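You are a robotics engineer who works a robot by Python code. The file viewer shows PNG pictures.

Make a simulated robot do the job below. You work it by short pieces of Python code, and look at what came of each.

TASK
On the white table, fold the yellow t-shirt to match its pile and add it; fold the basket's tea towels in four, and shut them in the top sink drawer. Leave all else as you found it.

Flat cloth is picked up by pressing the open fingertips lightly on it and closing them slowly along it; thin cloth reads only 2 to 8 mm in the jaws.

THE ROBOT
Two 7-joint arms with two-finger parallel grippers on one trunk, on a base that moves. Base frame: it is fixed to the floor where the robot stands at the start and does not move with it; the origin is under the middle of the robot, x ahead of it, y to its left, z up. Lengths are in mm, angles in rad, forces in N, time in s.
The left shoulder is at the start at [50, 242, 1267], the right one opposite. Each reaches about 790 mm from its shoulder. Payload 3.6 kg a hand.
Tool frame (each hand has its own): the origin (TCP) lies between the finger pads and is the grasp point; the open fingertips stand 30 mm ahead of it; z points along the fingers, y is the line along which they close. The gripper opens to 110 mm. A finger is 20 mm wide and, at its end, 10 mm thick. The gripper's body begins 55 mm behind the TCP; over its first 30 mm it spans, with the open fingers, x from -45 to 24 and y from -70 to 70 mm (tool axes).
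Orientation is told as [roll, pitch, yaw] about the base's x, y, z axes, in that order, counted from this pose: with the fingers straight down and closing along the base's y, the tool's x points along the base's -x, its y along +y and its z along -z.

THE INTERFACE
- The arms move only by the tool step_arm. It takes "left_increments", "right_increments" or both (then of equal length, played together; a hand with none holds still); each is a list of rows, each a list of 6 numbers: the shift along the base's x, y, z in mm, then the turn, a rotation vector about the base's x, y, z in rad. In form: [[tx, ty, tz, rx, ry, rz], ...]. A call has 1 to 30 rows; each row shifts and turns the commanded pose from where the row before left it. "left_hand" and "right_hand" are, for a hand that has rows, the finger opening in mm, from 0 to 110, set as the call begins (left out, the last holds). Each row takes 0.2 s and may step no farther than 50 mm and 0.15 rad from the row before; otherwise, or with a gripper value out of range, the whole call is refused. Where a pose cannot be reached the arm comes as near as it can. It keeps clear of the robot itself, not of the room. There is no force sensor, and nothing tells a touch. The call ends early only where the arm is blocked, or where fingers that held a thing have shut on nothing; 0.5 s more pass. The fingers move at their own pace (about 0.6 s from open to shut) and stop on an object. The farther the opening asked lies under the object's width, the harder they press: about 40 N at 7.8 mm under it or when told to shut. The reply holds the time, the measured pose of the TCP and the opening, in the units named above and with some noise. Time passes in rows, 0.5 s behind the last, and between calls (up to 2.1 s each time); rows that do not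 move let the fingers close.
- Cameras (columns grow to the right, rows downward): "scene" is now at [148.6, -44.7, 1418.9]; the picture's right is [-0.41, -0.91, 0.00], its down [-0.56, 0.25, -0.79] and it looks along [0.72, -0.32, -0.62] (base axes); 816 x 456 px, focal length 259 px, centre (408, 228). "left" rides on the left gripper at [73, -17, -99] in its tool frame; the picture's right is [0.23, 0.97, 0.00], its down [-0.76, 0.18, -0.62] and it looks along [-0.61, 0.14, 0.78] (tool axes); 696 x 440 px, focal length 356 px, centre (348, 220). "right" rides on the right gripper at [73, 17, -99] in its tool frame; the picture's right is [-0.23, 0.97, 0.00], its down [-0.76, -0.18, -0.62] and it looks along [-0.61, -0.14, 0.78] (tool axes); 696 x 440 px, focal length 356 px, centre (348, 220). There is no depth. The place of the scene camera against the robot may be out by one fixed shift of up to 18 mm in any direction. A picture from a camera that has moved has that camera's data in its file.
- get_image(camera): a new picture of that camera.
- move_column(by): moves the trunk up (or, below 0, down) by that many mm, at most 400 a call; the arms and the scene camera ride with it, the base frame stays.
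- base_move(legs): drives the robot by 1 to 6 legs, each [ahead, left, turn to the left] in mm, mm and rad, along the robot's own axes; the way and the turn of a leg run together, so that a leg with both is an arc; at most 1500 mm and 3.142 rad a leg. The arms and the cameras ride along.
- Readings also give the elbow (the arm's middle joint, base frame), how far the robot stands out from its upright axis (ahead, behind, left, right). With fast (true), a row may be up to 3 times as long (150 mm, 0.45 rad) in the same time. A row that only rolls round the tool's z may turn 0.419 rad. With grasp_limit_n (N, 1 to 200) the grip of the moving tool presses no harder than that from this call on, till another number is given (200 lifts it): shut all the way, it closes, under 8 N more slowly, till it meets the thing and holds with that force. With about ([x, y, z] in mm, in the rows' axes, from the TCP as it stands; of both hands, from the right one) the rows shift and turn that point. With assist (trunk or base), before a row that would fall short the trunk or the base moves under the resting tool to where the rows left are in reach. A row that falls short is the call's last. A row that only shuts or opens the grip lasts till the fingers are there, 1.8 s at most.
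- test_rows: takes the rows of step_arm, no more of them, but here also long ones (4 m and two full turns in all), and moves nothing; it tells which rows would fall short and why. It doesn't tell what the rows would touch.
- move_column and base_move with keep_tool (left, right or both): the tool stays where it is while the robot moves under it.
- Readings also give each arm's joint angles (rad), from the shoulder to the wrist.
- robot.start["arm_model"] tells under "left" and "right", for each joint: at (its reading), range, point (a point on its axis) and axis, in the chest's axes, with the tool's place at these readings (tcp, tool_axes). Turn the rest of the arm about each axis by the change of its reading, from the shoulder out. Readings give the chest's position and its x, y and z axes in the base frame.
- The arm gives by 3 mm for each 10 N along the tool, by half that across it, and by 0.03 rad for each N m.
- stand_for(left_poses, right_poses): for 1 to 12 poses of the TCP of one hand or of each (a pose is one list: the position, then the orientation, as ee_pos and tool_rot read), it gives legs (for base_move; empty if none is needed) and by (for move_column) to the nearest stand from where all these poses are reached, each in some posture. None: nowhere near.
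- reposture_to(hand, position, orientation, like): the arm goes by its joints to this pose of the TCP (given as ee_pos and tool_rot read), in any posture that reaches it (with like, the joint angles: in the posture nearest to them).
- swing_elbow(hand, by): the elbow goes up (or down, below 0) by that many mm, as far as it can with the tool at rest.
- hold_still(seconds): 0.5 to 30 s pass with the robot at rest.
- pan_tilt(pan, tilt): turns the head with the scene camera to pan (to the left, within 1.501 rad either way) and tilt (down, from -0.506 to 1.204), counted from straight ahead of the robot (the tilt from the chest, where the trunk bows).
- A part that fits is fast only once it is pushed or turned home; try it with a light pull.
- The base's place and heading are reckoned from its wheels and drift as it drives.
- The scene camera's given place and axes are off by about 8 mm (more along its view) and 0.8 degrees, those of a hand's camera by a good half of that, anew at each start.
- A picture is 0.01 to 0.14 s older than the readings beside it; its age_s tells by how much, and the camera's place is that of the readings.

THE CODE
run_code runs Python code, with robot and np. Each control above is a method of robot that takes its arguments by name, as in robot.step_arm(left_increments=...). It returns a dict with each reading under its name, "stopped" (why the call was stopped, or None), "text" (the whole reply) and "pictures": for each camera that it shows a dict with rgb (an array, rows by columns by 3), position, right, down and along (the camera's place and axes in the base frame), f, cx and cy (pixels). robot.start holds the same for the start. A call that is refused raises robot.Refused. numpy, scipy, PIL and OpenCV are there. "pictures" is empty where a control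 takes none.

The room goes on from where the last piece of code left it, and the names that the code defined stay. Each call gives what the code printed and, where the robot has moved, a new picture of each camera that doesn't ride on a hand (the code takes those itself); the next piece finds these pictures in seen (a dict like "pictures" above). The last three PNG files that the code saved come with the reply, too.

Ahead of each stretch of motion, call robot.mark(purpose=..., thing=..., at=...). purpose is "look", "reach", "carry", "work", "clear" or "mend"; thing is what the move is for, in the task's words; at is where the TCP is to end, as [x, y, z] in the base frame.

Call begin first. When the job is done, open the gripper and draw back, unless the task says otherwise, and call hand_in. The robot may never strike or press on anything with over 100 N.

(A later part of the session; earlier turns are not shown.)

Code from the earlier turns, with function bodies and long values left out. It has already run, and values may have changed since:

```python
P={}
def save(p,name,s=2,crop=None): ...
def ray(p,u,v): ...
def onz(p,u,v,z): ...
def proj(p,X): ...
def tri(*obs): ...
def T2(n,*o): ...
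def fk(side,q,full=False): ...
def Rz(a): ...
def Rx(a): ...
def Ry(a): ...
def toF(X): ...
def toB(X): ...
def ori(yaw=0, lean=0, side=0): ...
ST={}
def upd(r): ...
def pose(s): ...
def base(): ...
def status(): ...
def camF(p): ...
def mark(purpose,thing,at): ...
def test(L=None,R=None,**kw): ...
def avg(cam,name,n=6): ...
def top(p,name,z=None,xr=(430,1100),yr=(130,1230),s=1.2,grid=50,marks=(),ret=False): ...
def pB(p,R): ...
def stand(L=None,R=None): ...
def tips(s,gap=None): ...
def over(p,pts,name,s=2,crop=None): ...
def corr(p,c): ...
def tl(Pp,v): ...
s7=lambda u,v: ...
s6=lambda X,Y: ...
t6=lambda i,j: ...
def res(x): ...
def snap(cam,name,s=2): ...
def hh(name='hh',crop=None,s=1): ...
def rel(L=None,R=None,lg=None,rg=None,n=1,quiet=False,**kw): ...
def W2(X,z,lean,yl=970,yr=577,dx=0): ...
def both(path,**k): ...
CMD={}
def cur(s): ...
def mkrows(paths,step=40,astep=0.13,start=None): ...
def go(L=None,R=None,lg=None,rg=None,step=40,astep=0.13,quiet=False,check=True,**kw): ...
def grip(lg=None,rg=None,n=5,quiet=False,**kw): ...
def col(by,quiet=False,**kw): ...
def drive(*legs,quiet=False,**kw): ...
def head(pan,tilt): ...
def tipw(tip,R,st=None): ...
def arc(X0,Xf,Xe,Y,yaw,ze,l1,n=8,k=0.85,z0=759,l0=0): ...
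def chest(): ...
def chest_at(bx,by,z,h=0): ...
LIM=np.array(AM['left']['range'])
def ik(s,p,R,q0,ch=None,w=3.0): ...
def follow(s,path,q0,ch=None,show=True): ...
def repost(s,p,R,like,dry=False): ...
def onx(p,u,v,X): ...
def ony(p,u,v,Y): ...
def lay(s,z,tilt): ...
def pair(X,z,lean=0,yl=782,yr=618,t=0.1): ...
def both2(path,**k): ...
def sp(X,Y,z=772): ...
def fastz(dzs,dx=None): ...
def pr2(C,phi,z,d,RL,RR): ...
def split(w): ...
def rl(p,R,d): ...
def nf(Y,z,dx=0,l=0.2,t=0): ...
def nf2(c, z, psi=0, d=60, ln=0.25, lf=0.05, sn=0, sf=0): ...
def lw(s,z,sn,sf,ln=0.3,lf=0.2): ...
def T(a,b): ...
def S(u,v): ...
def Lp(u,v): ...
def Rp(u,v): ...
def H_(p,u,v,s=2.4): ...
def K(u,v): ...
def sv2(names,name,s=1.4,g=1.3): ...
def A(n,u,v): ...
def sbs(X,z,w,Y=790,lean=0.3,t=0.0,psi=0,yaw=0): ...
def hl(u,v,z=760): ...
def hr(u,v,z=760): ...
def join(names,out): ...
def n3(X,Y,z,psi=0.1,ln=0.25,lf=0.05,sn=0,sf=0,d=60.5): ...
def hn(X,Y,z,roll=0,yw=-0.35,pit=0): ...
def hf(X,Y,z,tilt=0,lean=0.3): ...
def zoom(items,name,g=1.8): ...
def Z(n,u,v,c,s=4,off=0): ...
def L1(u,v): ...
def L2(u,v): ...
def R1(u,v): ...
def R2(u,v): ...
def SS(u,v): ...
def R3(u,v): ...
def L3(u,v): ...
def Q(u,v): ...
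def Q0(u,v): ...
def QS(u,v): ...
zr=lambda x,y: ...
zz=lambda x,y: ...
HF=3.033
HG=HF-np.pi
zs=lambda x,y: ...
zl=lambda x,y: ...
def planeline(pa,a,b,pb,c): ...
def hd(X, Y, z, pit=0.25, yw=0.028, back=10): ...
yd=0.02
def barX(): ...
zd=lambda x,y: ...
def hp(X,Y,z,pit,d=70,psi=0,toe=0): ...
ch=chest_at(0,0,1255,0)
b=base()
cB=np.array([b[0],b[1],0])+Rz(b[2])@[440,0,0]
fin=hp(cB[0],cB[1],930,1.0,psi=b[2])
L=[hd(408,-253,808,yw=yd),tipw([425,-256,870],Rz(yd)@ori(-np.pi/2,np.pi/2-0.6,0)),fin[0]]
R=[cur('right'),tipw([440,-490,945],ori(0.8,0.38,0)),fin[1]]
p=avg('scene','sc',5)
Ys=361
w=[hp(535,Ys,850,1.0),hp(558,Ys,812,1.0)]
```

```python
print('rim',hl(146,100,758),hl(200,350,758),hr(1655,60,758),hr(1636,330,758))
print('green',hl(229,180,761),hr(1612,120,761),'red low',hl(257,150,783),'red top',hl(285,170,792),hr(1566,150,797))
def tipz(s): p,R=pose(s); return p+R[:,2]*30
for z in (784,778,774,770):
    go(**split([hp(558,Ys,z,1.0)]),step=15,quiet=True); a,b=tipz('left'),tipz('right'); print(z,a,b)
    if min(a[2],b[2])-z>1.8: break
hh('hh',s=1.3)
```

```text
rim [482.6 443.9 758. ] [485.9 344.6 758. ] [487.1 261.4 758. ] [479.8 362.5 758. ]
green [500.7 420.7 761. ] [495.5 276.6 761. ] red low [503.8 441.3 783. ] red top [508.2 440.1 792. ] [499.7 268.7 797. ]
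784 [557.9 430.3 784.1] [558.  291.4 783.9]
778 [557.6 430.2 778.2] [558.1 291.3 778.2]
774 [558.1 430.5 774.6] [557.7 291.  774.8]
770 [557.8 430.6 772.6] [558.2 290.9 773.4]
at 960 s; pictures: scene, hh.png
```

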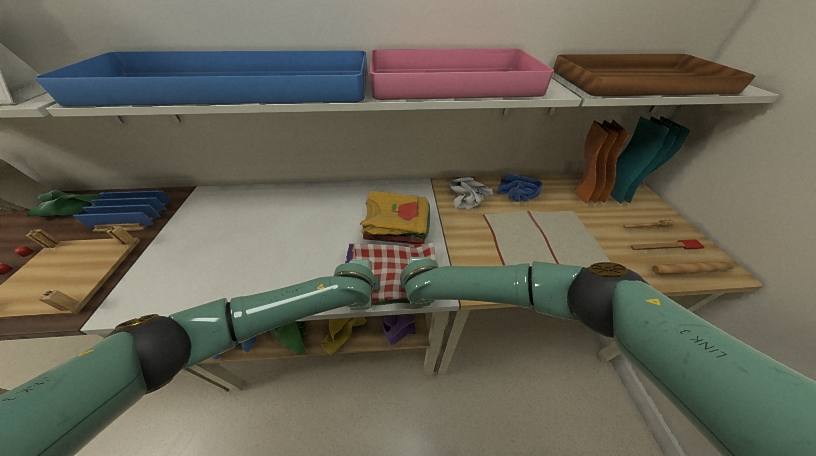

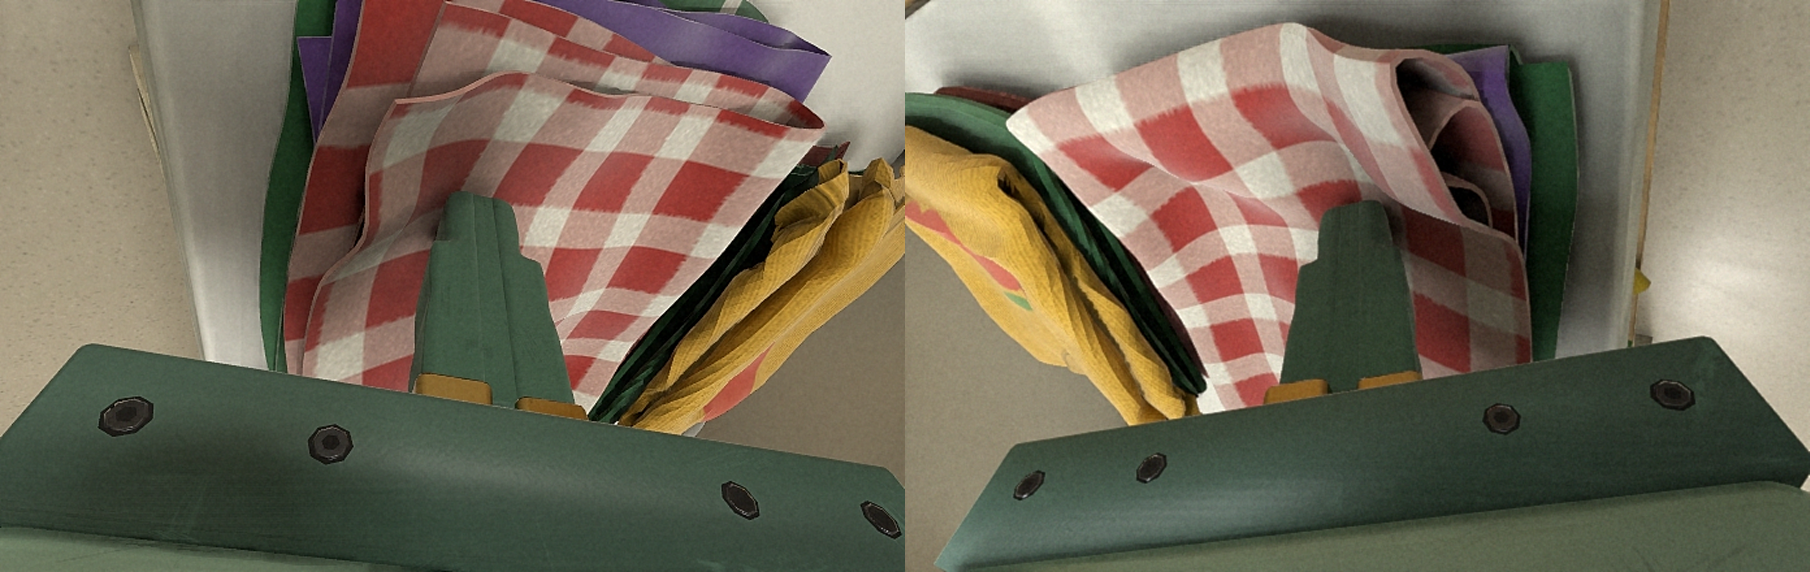

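```python
mark('work','tea towels',[482,431,797])
go(**split([hp(528,Ys,771,1.0)]),step=12,quiet=True)
hh('hh',s=1.3); print(tipz('left'),tipz('right'))
```

```text
[528.7 430.6 773. ] [529.7 291.7 773.4]
at 962 s; pictures: scene, hh.png
```

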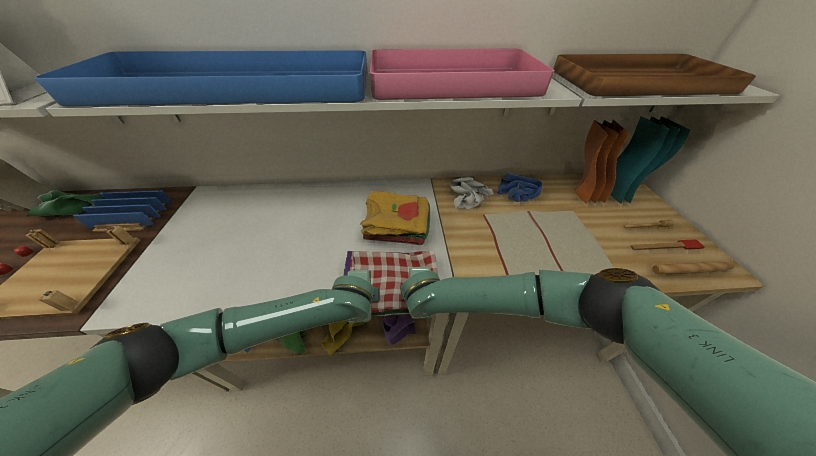

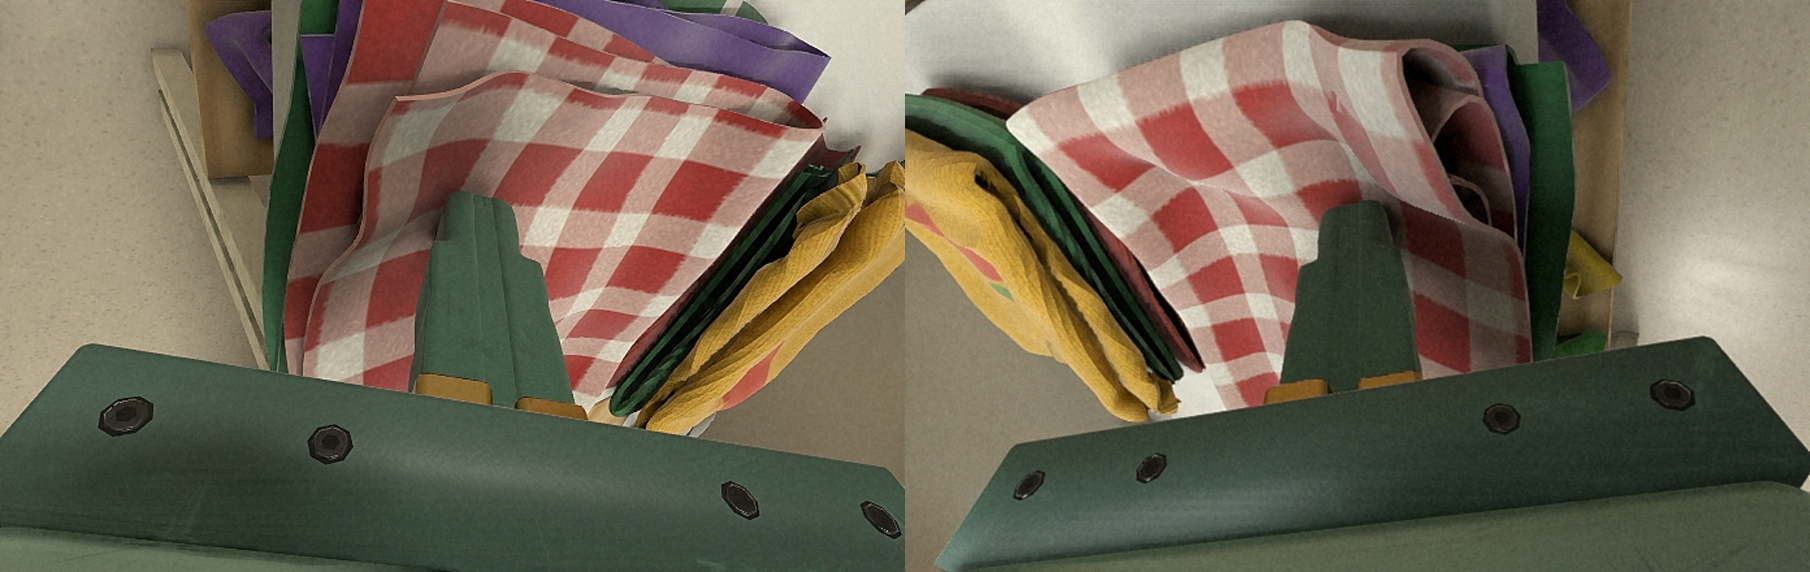

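```python
print('rim',hl(272,20,758),hl(273,120,758),hr(1536,20,758))
go(**split([hp(499,Ys,771,1.0)]),step=12,quiet=True); print(tipz('left'),tipz('right'))
mark('reach','tea towels',[375,431,762])
w=[hp(492,Ys,812,1.0),hp(430,Ys,822,0.65),hp(392,Ys,790,0.25),hp(398,Ys,762,0.0)]
print(test(**split(w)))
go(**split(w[:1]),step=20,quiet=True)
go(**split(w[1:]),lg=100,rg=100)
hh('hh',s=1.3); p=avg('scene','sc',4); top(p,'t',770,xr=(380,760),yr=(160,560),s=2.5)
```

```text
rim [474.3 476.  758. ] [474.4 456.  758. ] [478.6 239.8 758. ]
[499.4 430.3 773.3] [499.6 291.5 773.3]
every row is in reach
left [367.9 430.5 762.7] rpy [1.57, -0.0, -1.57] gap 99.8 elb [164.3 643.5 958. ] q [0.4, 0.26, -1.72, 1.2, -0.64, -1.9, 1.26]
right [368. 291. 762.] rpy [-1.57, 0.0, 1.57] gap 100.1 elb [189.9  92.1 972.2] q [0.58, 0.12, -2.06, 1.13, -0.28, -2.06, 1.42]
base [11.048, 355.391, -0.041] chest [  45.3  352.4 1255.7] bow 0.093 t 966.6 stopped None
at 967 s; pictures: scene, hh.png, t.png
```

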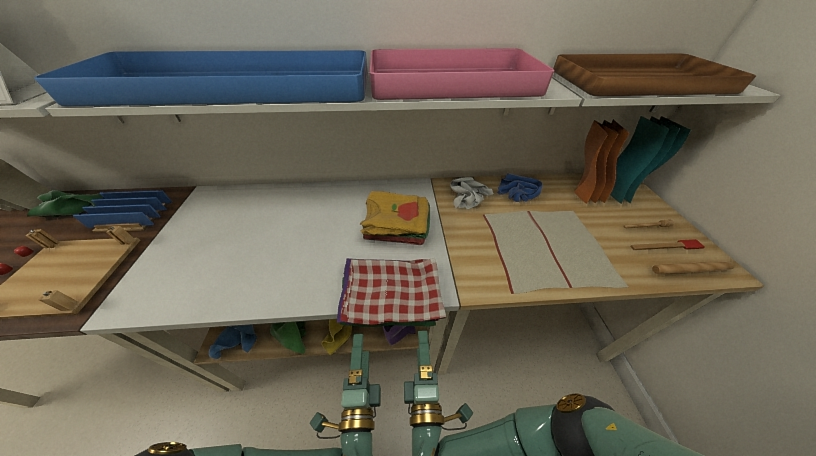

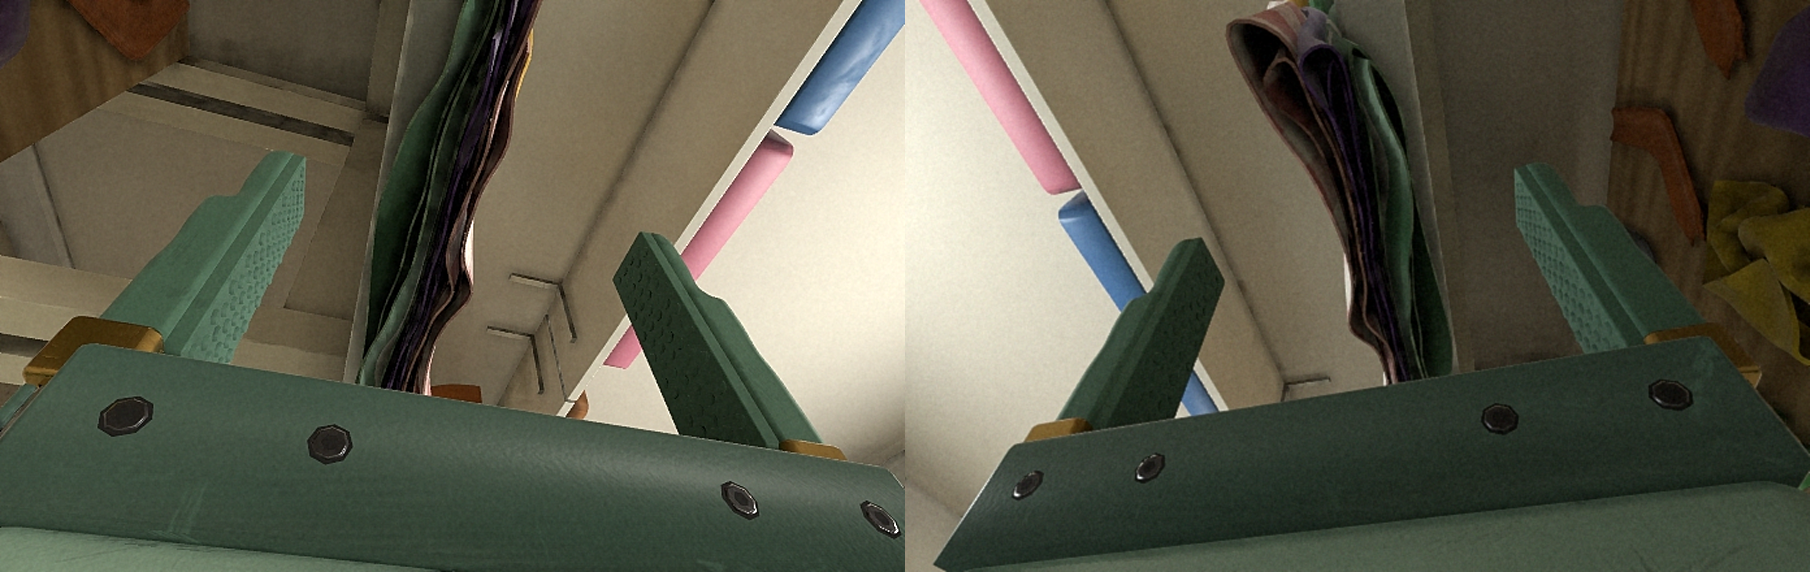

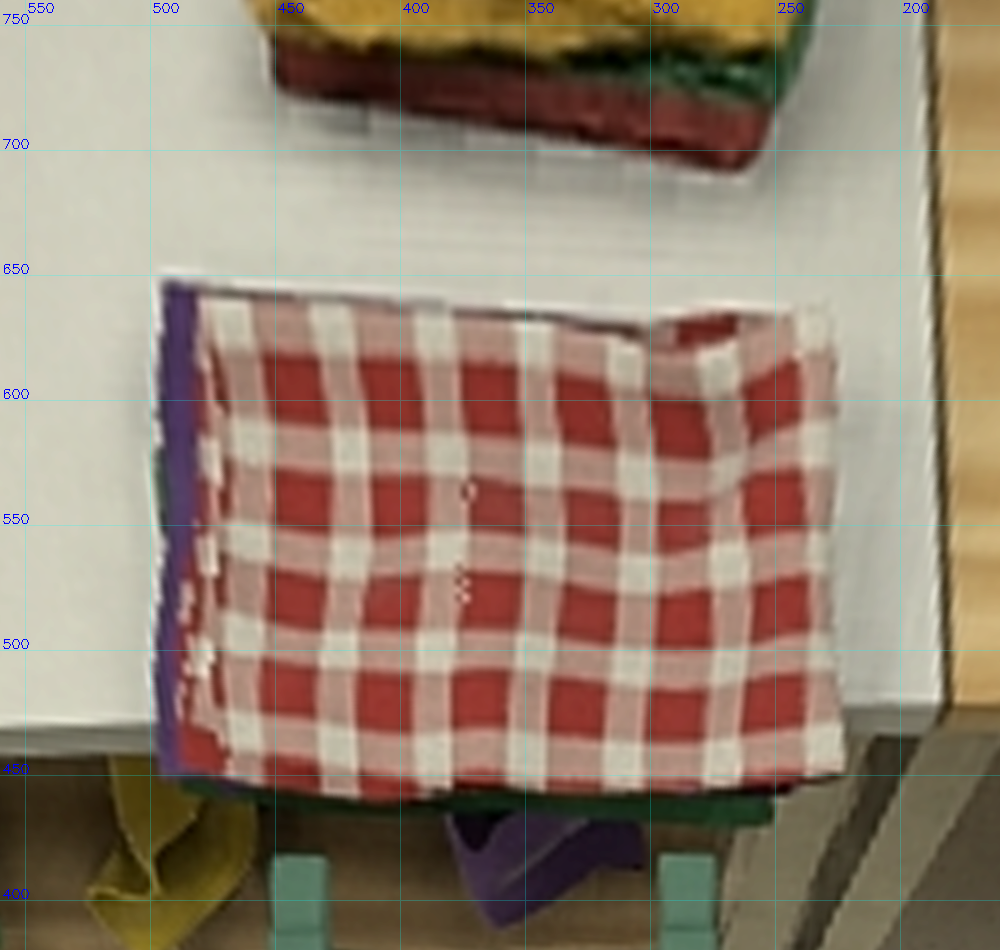

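```python
mark('reach','tea towels',[440,431,767])
go(**split([hp(471,Ys,766,0.0,psi=0.014)]),step=20,quiet=True)
grip(0,0,n=7,grasp_limit_n=22)
hh('hh',s=1.3); p=avg('scene','sc',3); top(p,'t',770,xr=(380,760),yr=(160,560),s=2.5)
```

```text
left [440.3 429.7 766.6] rpy [1.57, -0.0, -1.56] gap 11.4 elb [203.1 627.7 971.1] q [0.53, 0.22, -1.72, 1.08, -0.6, -1.76, 1.25]
right [442.3 290.9 766.4] rpy [-1.57, 0.0, 1.59] gap 11.7 elb [225.8 107.1 991.9] q [0.72, 0.07, -2.11, 1.0, -0.25, -1.86, 1.41]
base [11.048, 355.391, -0.041] chest [  45.4  352.6 1256. ] bow 0.093 t 974.5 stopped None
at 978 s; pictures: scene, hh.png, t.png
```

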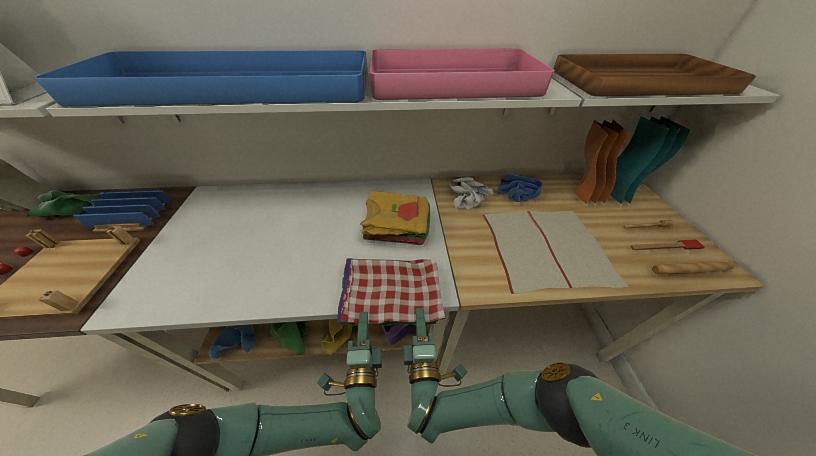

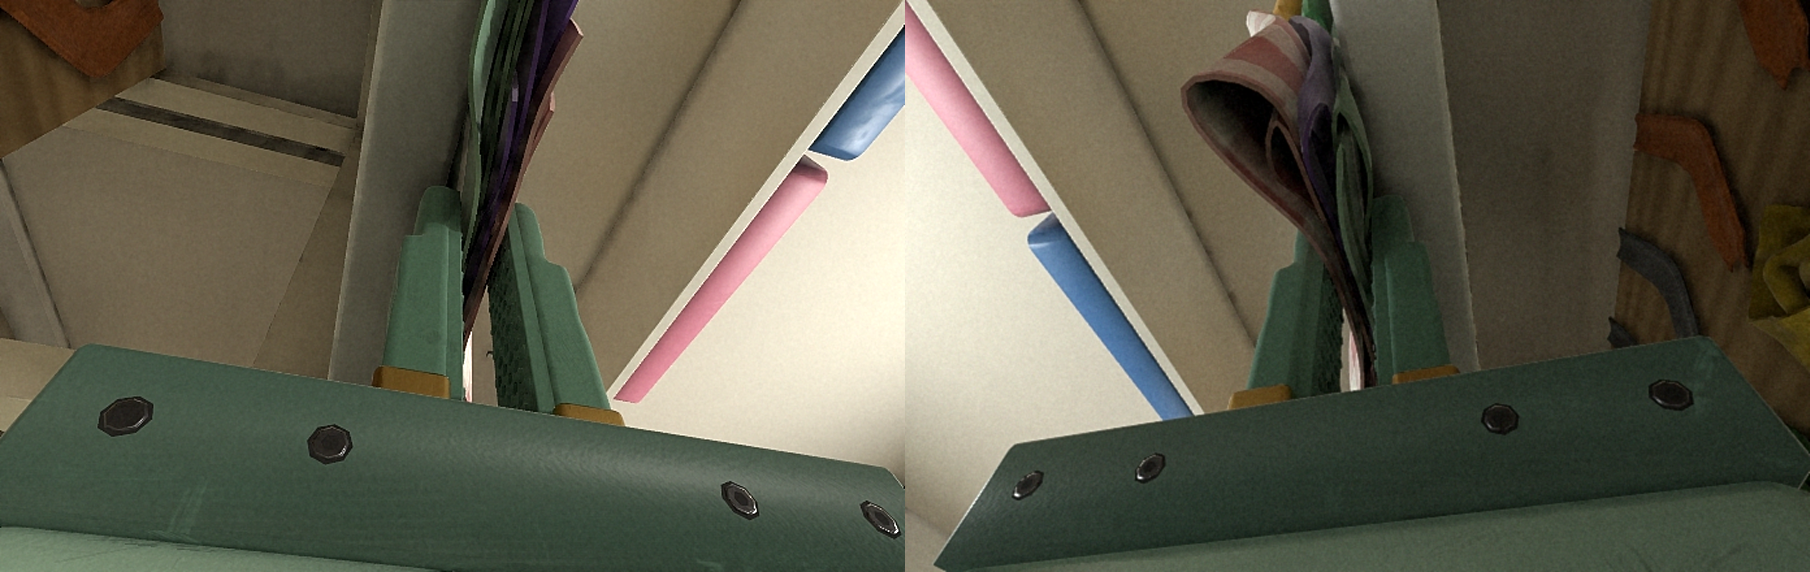

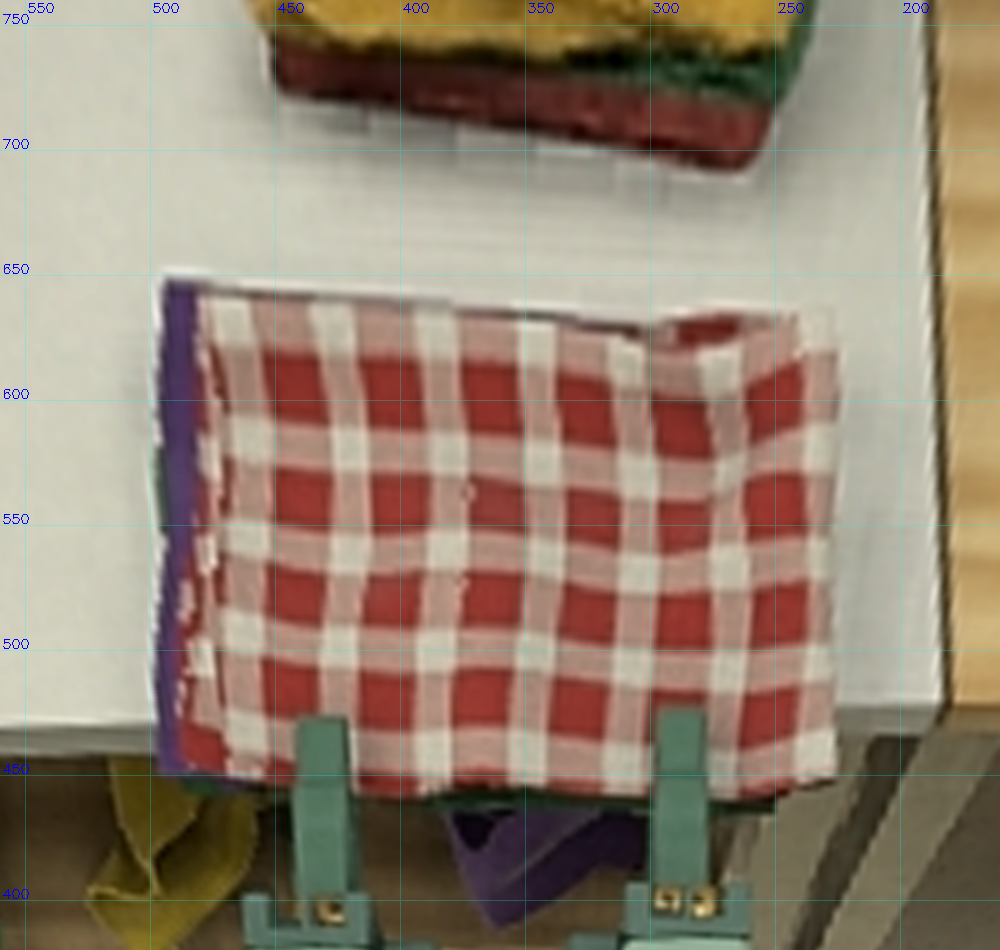

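```python
mark('carry','tea towels',[455,431,1090])
w=[hp(476,Ys,800,0.2,psi=0.014),hp(492,Ys,870,0.65,psi=0.005),hp(495,Ys-8,950,1.05,psi=-0.015),hp(470,Ys-20,1062,1.25,psi=-0.04)]
print(test(**split(w)))
go(**split(w),step=30,astep=0.11)
hh('hh',s=1.3); snap('scene','sc',1.5)
```

```text
every row is in reach
left [ 463.2  410.8 1090.6] rpy [0.33, 0.0, -1.61] gap 11.2 elb [ 362.5  681.3 1168. ] q [1.33, 0.41, -1.14, 2.0, 2.0, -2.45, 0.74]
right [ 458.3  271.1 1090.2] rpy [-0.32, -0.0, 1.53] gap 11.6 elb [ 344.1  -10.8 1255. ] q [1.66, 0.45, -1.52, 1.98, 1.91, -1.96, 0.58]
base [10.949, 355.38, -0.041] chest [  45.4  352.4 1255.8] bow 0.093 t 982.6 stopped None
at 985 s; pictures: scene, hh.png, sc.png
```

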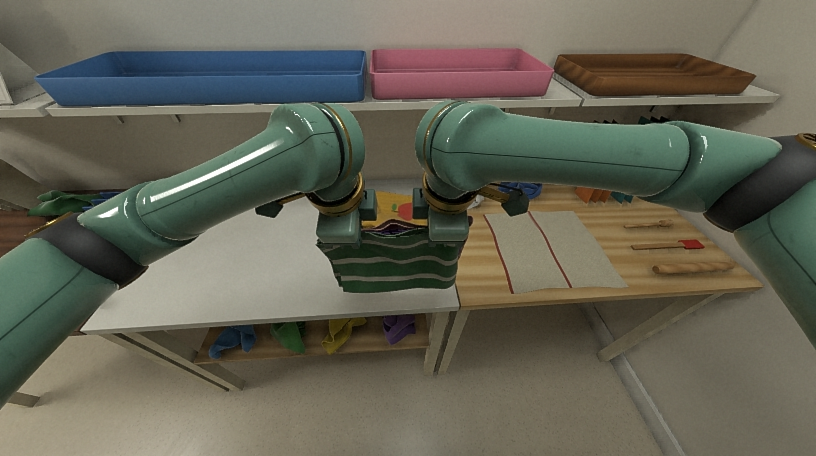

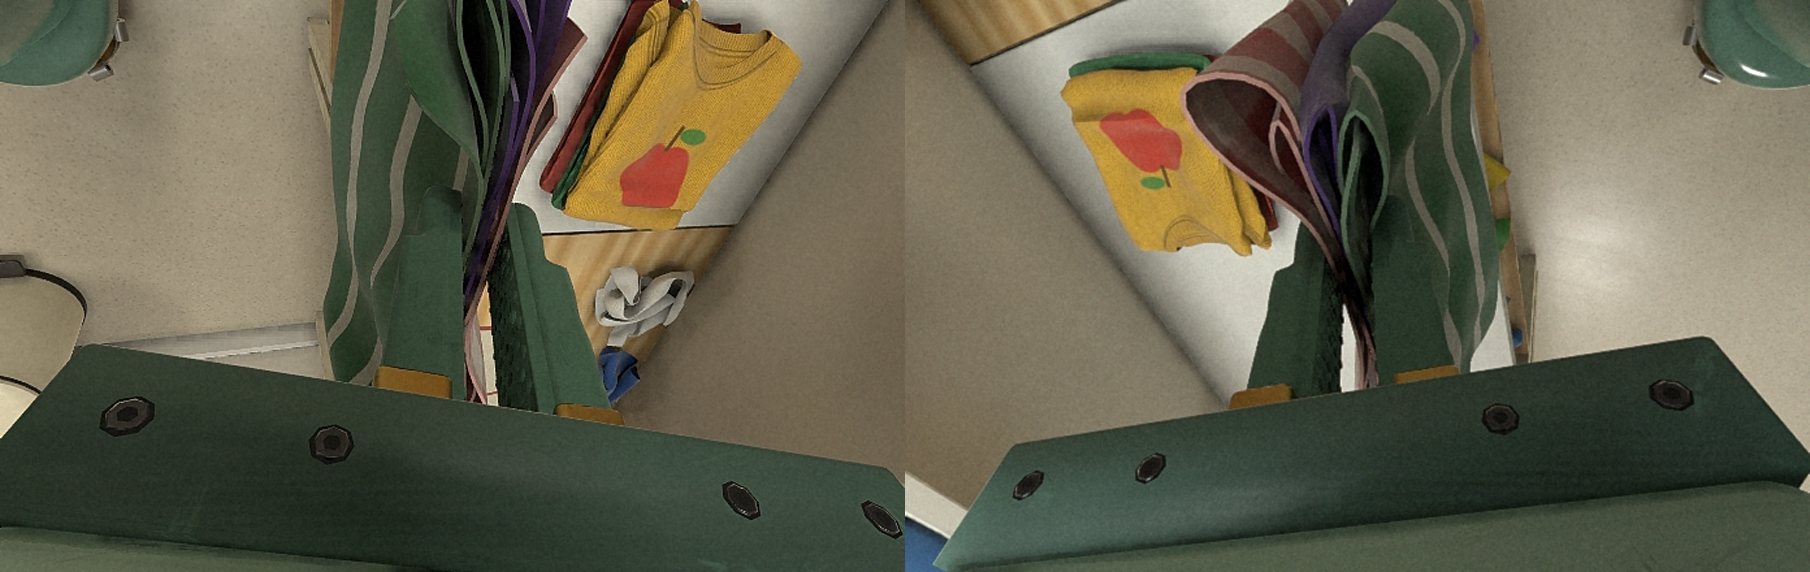

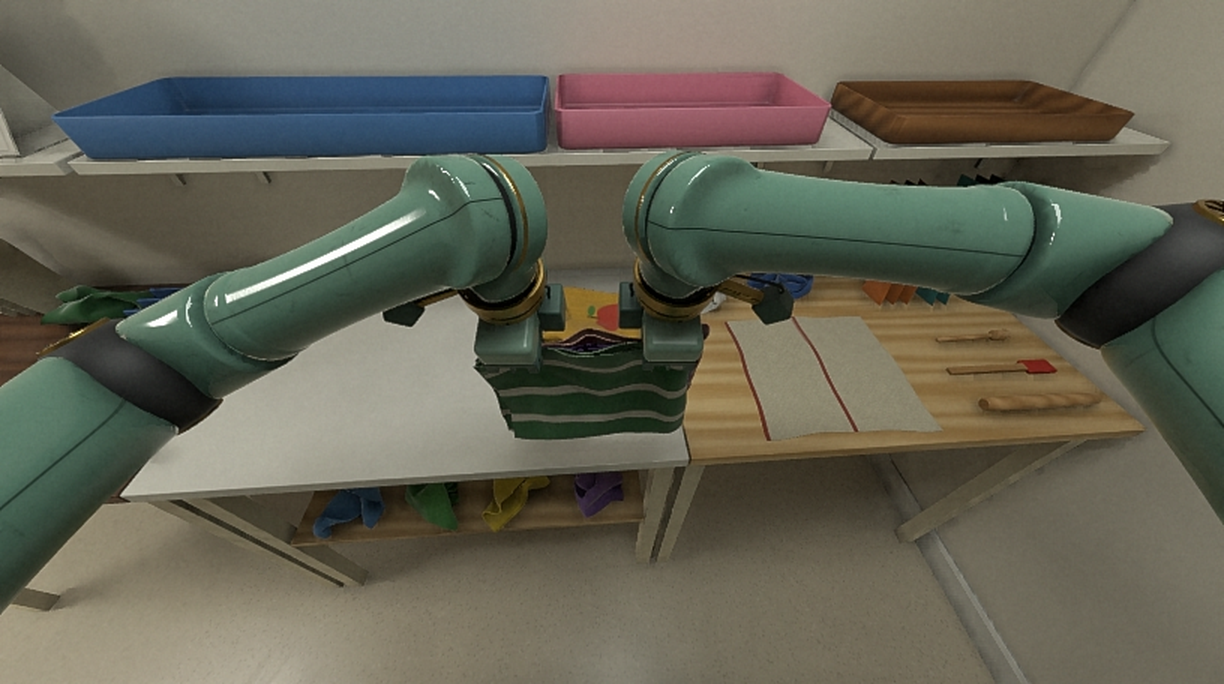

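```python
mark('carry','tea towels',[-610,245,1090])
b=base(); tgt=np.array([-155,255,0]); D=Rz(-b[2])@(tgt-np.array([b[0],b[1],0]))
th=-(np.pi-0.02+b[2]); M=np.array([[np.sin(th),-(1-np.cos(th))],[1-np.cos(th),np.sin(th)]])/th
al=np.linalg.solve(M,D[:2]); print(al,th)
drive([al[0],al[1],th])
H=HG; CMD.clear(); status()
p=avg('scene','sc',5); save(p,'sc',1.5); hh('hh',s=1.3)
```

```text
[ 157.4 -254.1] -3.080592653589793
left [-601.3  148.7 1090.6] rpy [0.32, -0.0, 1.63] gap 11.2 elb [-475.7 -111.2 1168.8] q [1.33, 0.41, -1.15, 1.99, 2.0, -2.45, 0.75]
right [-608.3  287.7 1090.3] rpy [-0.32, 0.0, -1.51] gap 11.6 elb [-520.9  579.  1256. ] q [1.66, 0.45, -1.52, 1.97, 1.91, -1.96, 0.57]
base [-157.152, 247.526, -3.089] chest [-189.9  244.7 1255.8] bow 0.093 t 993.1 stopped None
left [ 601.3 -148.7 1090.6] rpy [0.32, -0.0, -1.51] gap 11.2 elb [ 475.7  111.2 1168.8] q [1.33, 0.41, -1.15, 1.99, 2.0, -2.45, 0.75]
right [ 608.3 -287.7 1090.3] rpy [-0.32, 0.0, 1.63] gap 11.6 elb [ 520.9 -579.  1256. ] q [1.66, 0.45, -1.52, 1.97, 1.91, -1.96, 0.57]
base [157.152, -247.526, 0.053] chest [ 189.9 -244.7 1255.8] bow 0.093 t 993.1 stopped None
at 998 s; pictures: scene, sc.png, hh.png
```

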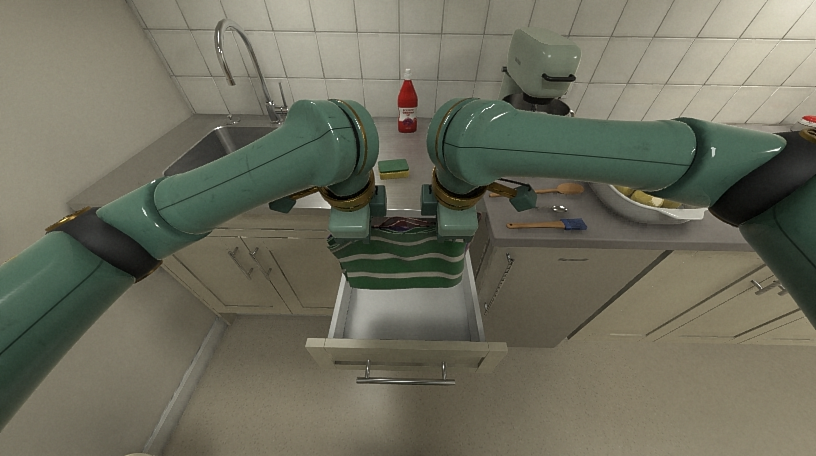

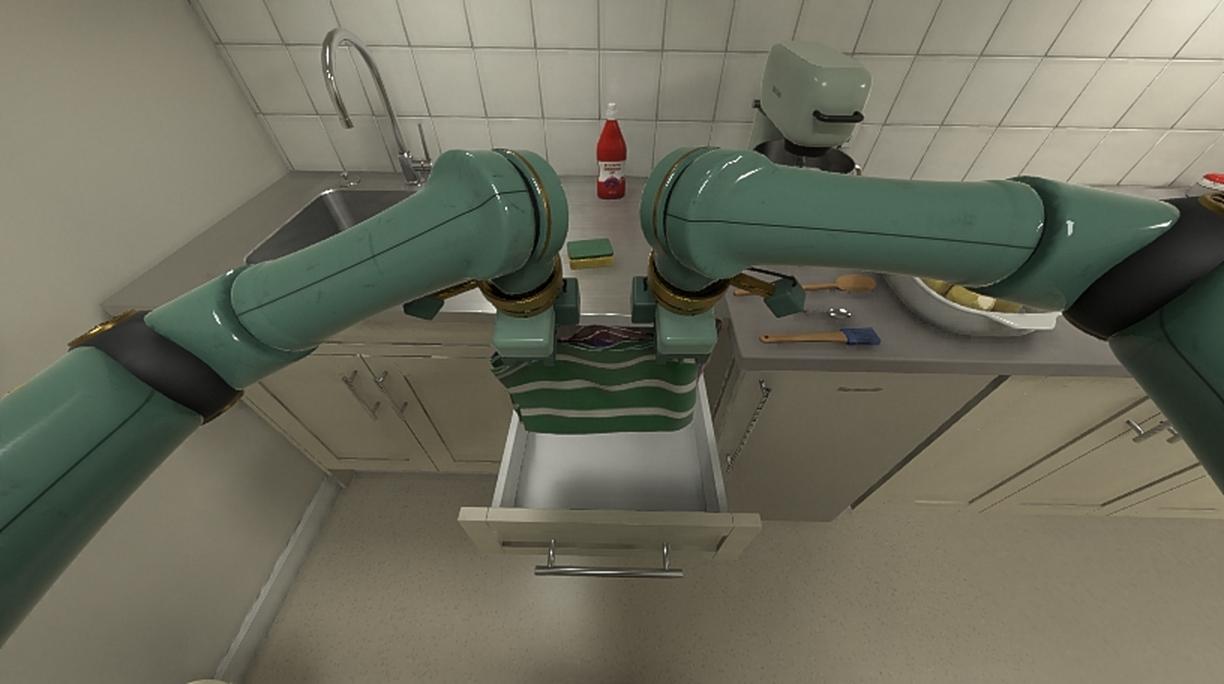

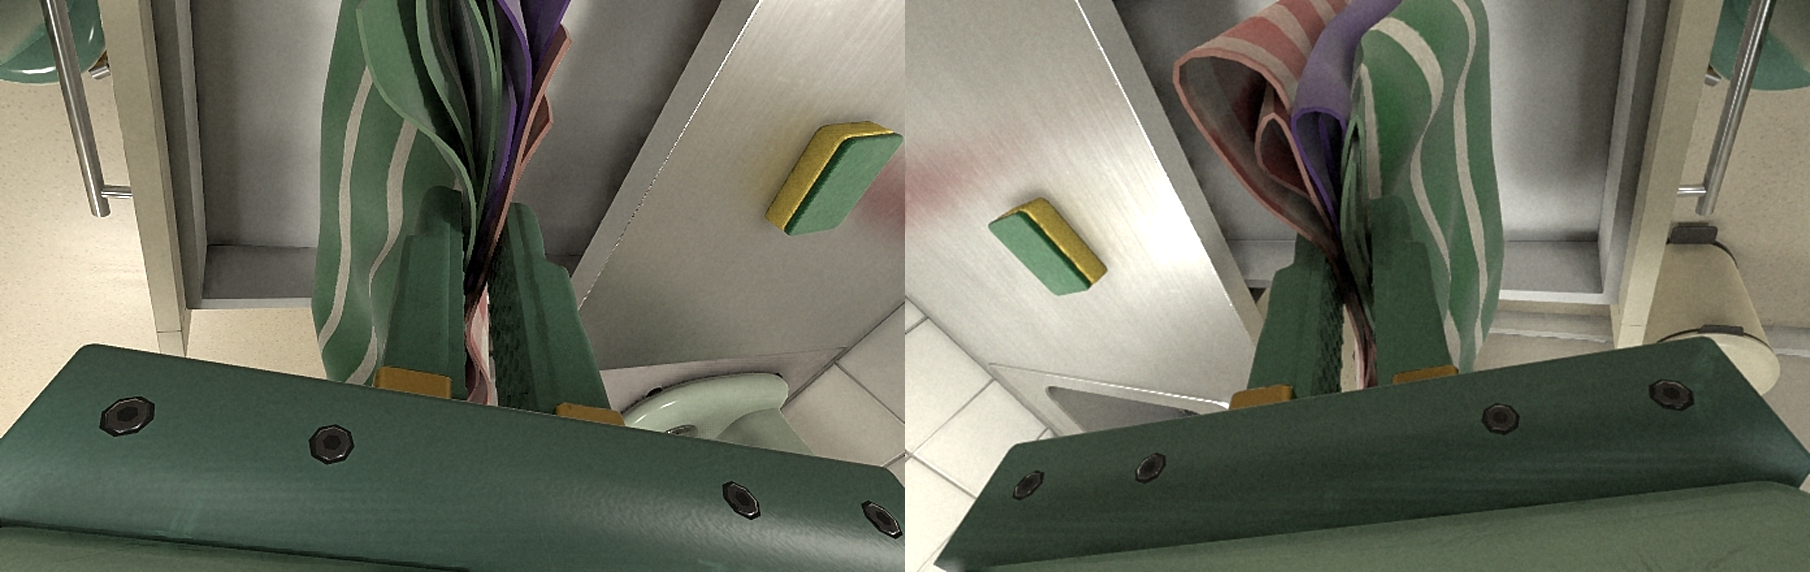

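```python
p=avg('scene','drw2',8); zoom([('drw2',(295,225,520,395),5.5)],'z',1.4)
f=1.3
Lp=lambda x,y:(P['hl'],x/f,y/f); Rp=lambda x,y:(P['hr'],(x-905)/f,y/f); Sp=lambda x,y:(p,x/1.5,y/1.5)
print('bar right end',tri(Lp(102,213),Sp(683,573)))
print('bar left end',tri(Rp(1707,211),Sp(535,570)))
print('panel',[onz(*Sp(*q),867).round() for q in((458,518),(762,526),(461,507),(759,514))])
print('counter',hl(755,0,900),hl(582,303,900),hr(1078,0,900),hr(1255,345,900))
print('R wall top',hl(203,298,840),hl(310,300,840),'L wall top',hr(1603,293,840),hr(1505,290,840))
for z in (745,755,765): print(z,'floor corners',hl(208,245,z),hr(1597,241,z))
```

```text
bar right end (array([ 449.4, -339.1,  791.7]), [array([6.7, 6. ]), array([-2.6,  3.2])])
bar left end (array([ 443.5, -145.4,  819.1]), [array([ 0.1, -0.1]), array([-0., -0.])])
panel [array([488., -42., 867.]), array([ 496., -441.,  867.]), array([502., -41., 867.]), array([ 512., -440.,  867.])]
counter [843.8 -62.8 900. ] [ 852.2 -327.3  900. ] [ 854.3 -350.7  900. ] [840.6 -19.3 900. ]
R wall top [ 516.9 -378.4  840. ] [ 603.9 -379.9  840. ] L wall top [504.7 -75.6 840. ] [585.  -71.4 840. ]
745 floor corners [ 514.8 -392.6  745. ] [502.9 -62.9 745. ]
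755 floor corners [ 515.5 -385.2  755. ] [504.3 -69.9 755. ]
765 floor corners [ 516.3 -377.9  765. ] [505.8 -76.9 765. ]
at 1004 s; pictures: z.png
```

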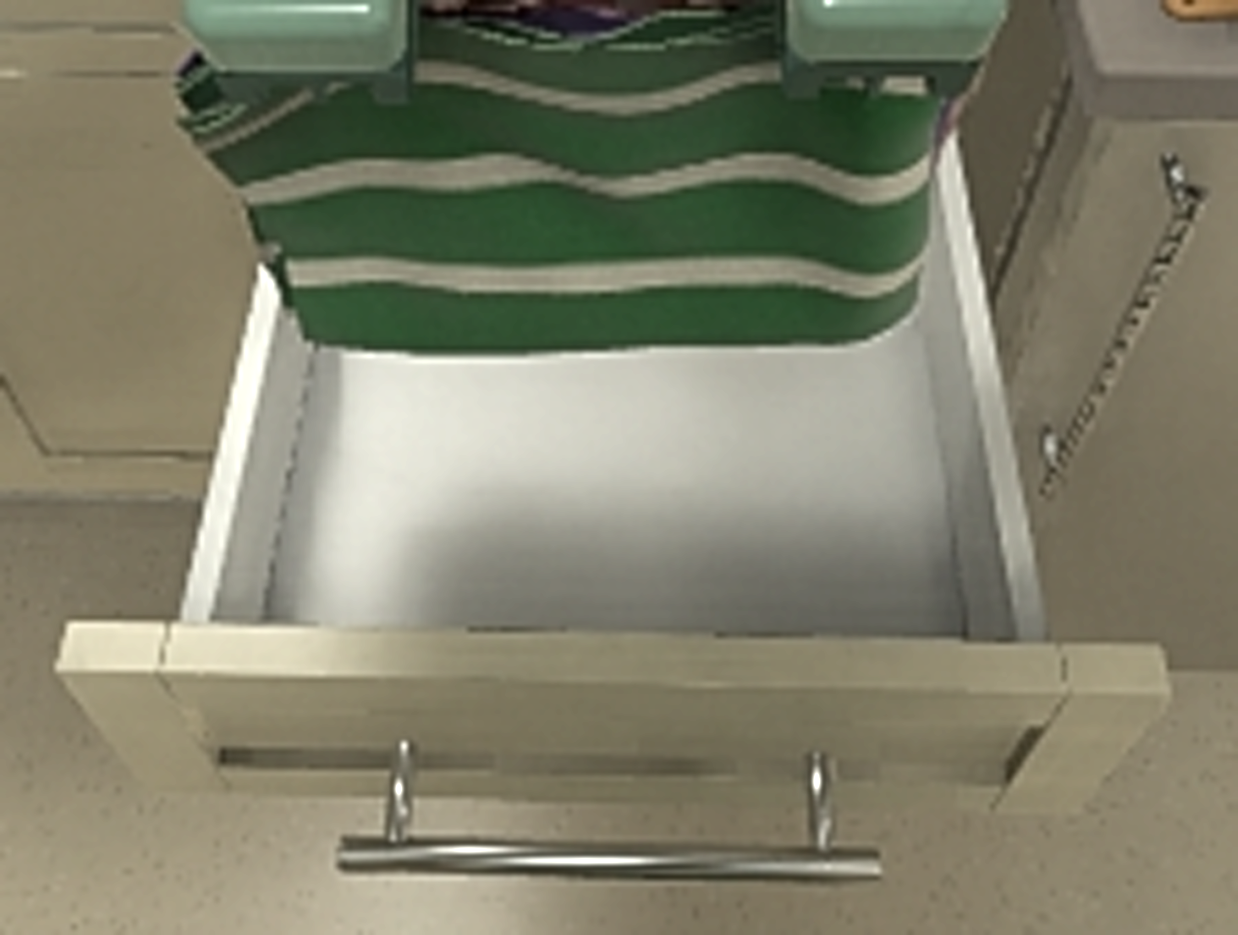

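```python
ph=0.033
Yd=lambda X:-230+ph*(X-510)
mark('carry','tea towels',[790,-150,965])
w=[hp(740,Yd(740),1058,1.25,psi=ph),hp(778,Yd(778),1020,1.25,psi=ph),hp(785,Yd(785),965,1.25,psi=ph),hp(796,Yd(796),940,1.25,psi=ph)]
print(test(**split(w)))
go(**split(w),step=28)
p=avg('scene','sc',3); zoom([('sc',(295,190,520,360),5)],'z',1.4); hh('hh',s=1.3)
```

```text
every row is in reach
left [ 784.1 -151.   968. ] rpy [0.33, 0.0, -1.54] gap 11.2 elb [ 481.4    4.1 1124. ] q [1.18, 0.05, -0.94, 0.97, 1.17, -1.77, -0.34]
right [ 788.3 -291.3  967.9] rpy [-0.32, 0.0, 1.61] gap 11.6 elb [ 523.7 -496.1 1172.1] q [1.38, 0.18, -1.4, 1.02, 1.48, -1.56, -0.23]
base [157.142, -247.427, 0.053] chest [ 189.5 -245.  1256.3] bow 0.093 t 1007.9 stopped None
at 1011 s; pictures: scene, z.png, hh.png
```

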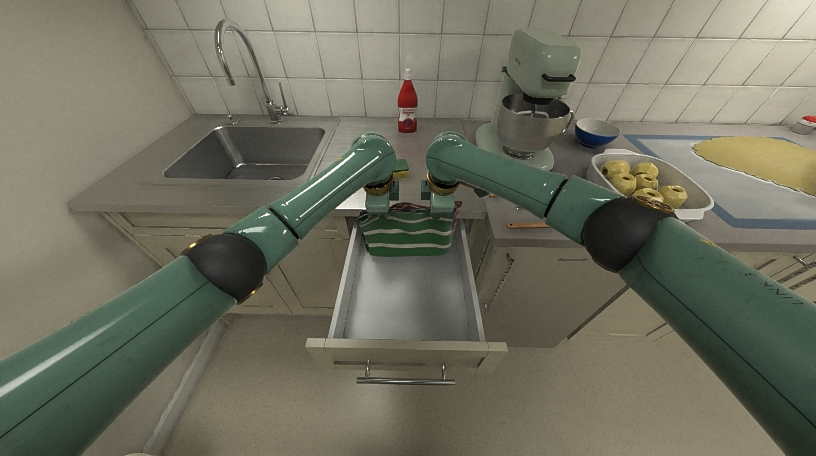

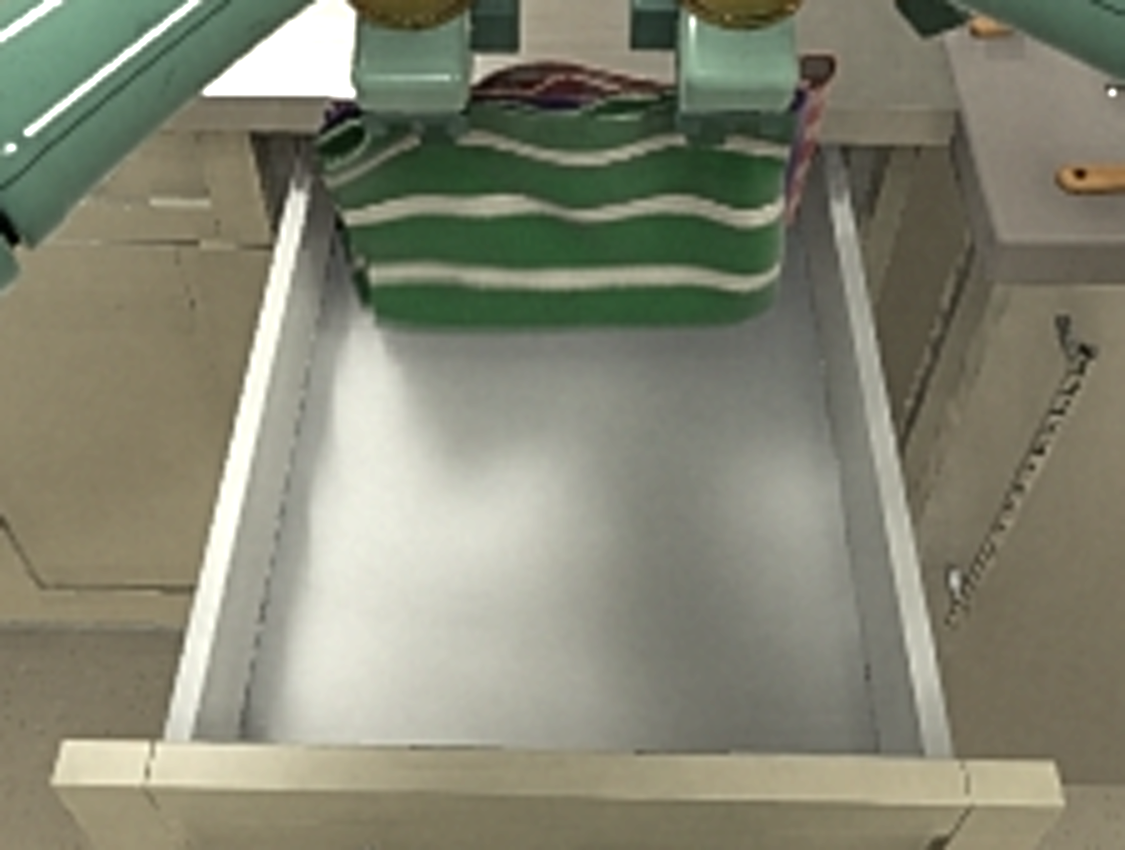

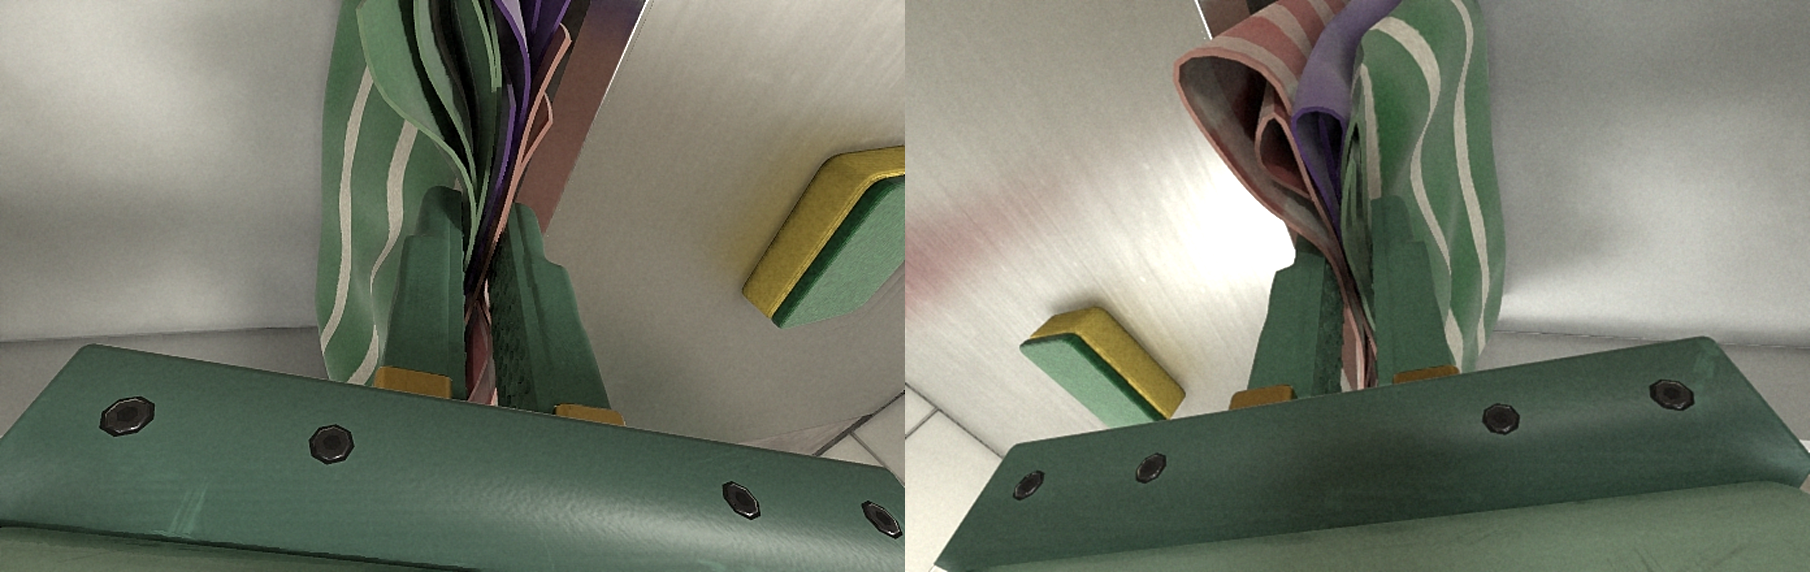

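```python
for z in (735,745,755,765):
    a,b=hl(5,341,z),hl(312,327,z); c,d=hr(1505,331,z),hr(1805,349,z)
    print(z,a.round(),b.round(),c.round(),d.round(),'width',((c[1]-b[1])).round())
```

```text
735 [ 568. -402.  735.] [ 785. -398.  735.] [770. -40. 735.] [551. -47. 735.] width 358.0
745 [ 573. -392.  745.] [ 783. -388.  745.] [769. -50. 745.] [557. -57. 745.] width 338.0
755 [ 579. -381.  755.] [ 782. -378.  755.] [768. -60. 755.] [563. -67. 755.] width 318.0
765 [ 584. -371.  765.] [ 780. -368.  765.] [767. -71. 765.] [569. -77. 765.] width 297.0
at 1011 s; pictures: none, as the robot has not moved
```

```python
mark('carry','tea towels',[640,-155,825])
w=[hp(X,Yd(X),z,pit,psi=ph) for X,z,pit in((790,922,1.22),(768,905,1.15),(730,875,1.05),(690,838,1.0),(668,812,1.0))]
print(test(**split(w)))
go(**split(w),step=18)
p=avg('scene','sc',3); zoom([('sc',(295,190,520,360),5)],'z',1.4); hh('hh',s=1.3)
```

```text
every row is in reach
left [ 649.7 -155.   836.8] rpy [0.57, -0.0, -1.54] gap 11.2 elb [ 379.7   78.6 1013.1] q [0.72, 0.31, -1.16, 1.6, 0.65, -1.57, 0.0]
right [ 654.3 -295.4  837.4] rpy [-0.57, -0.0, 1.61] gap 11.6 elb [ 472.1 -564.2 1082.9] q [1.06, 0.39, -1.63, 1.62, 0.82, -1.46, 0.36]
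base [157.142, -247.427, 0.053] chest [ 189.9 -245.  1255.7] bow 0.093 t 1015.8 stopped None
at 1019 s; pictures: scene, z.png, hh.png
```

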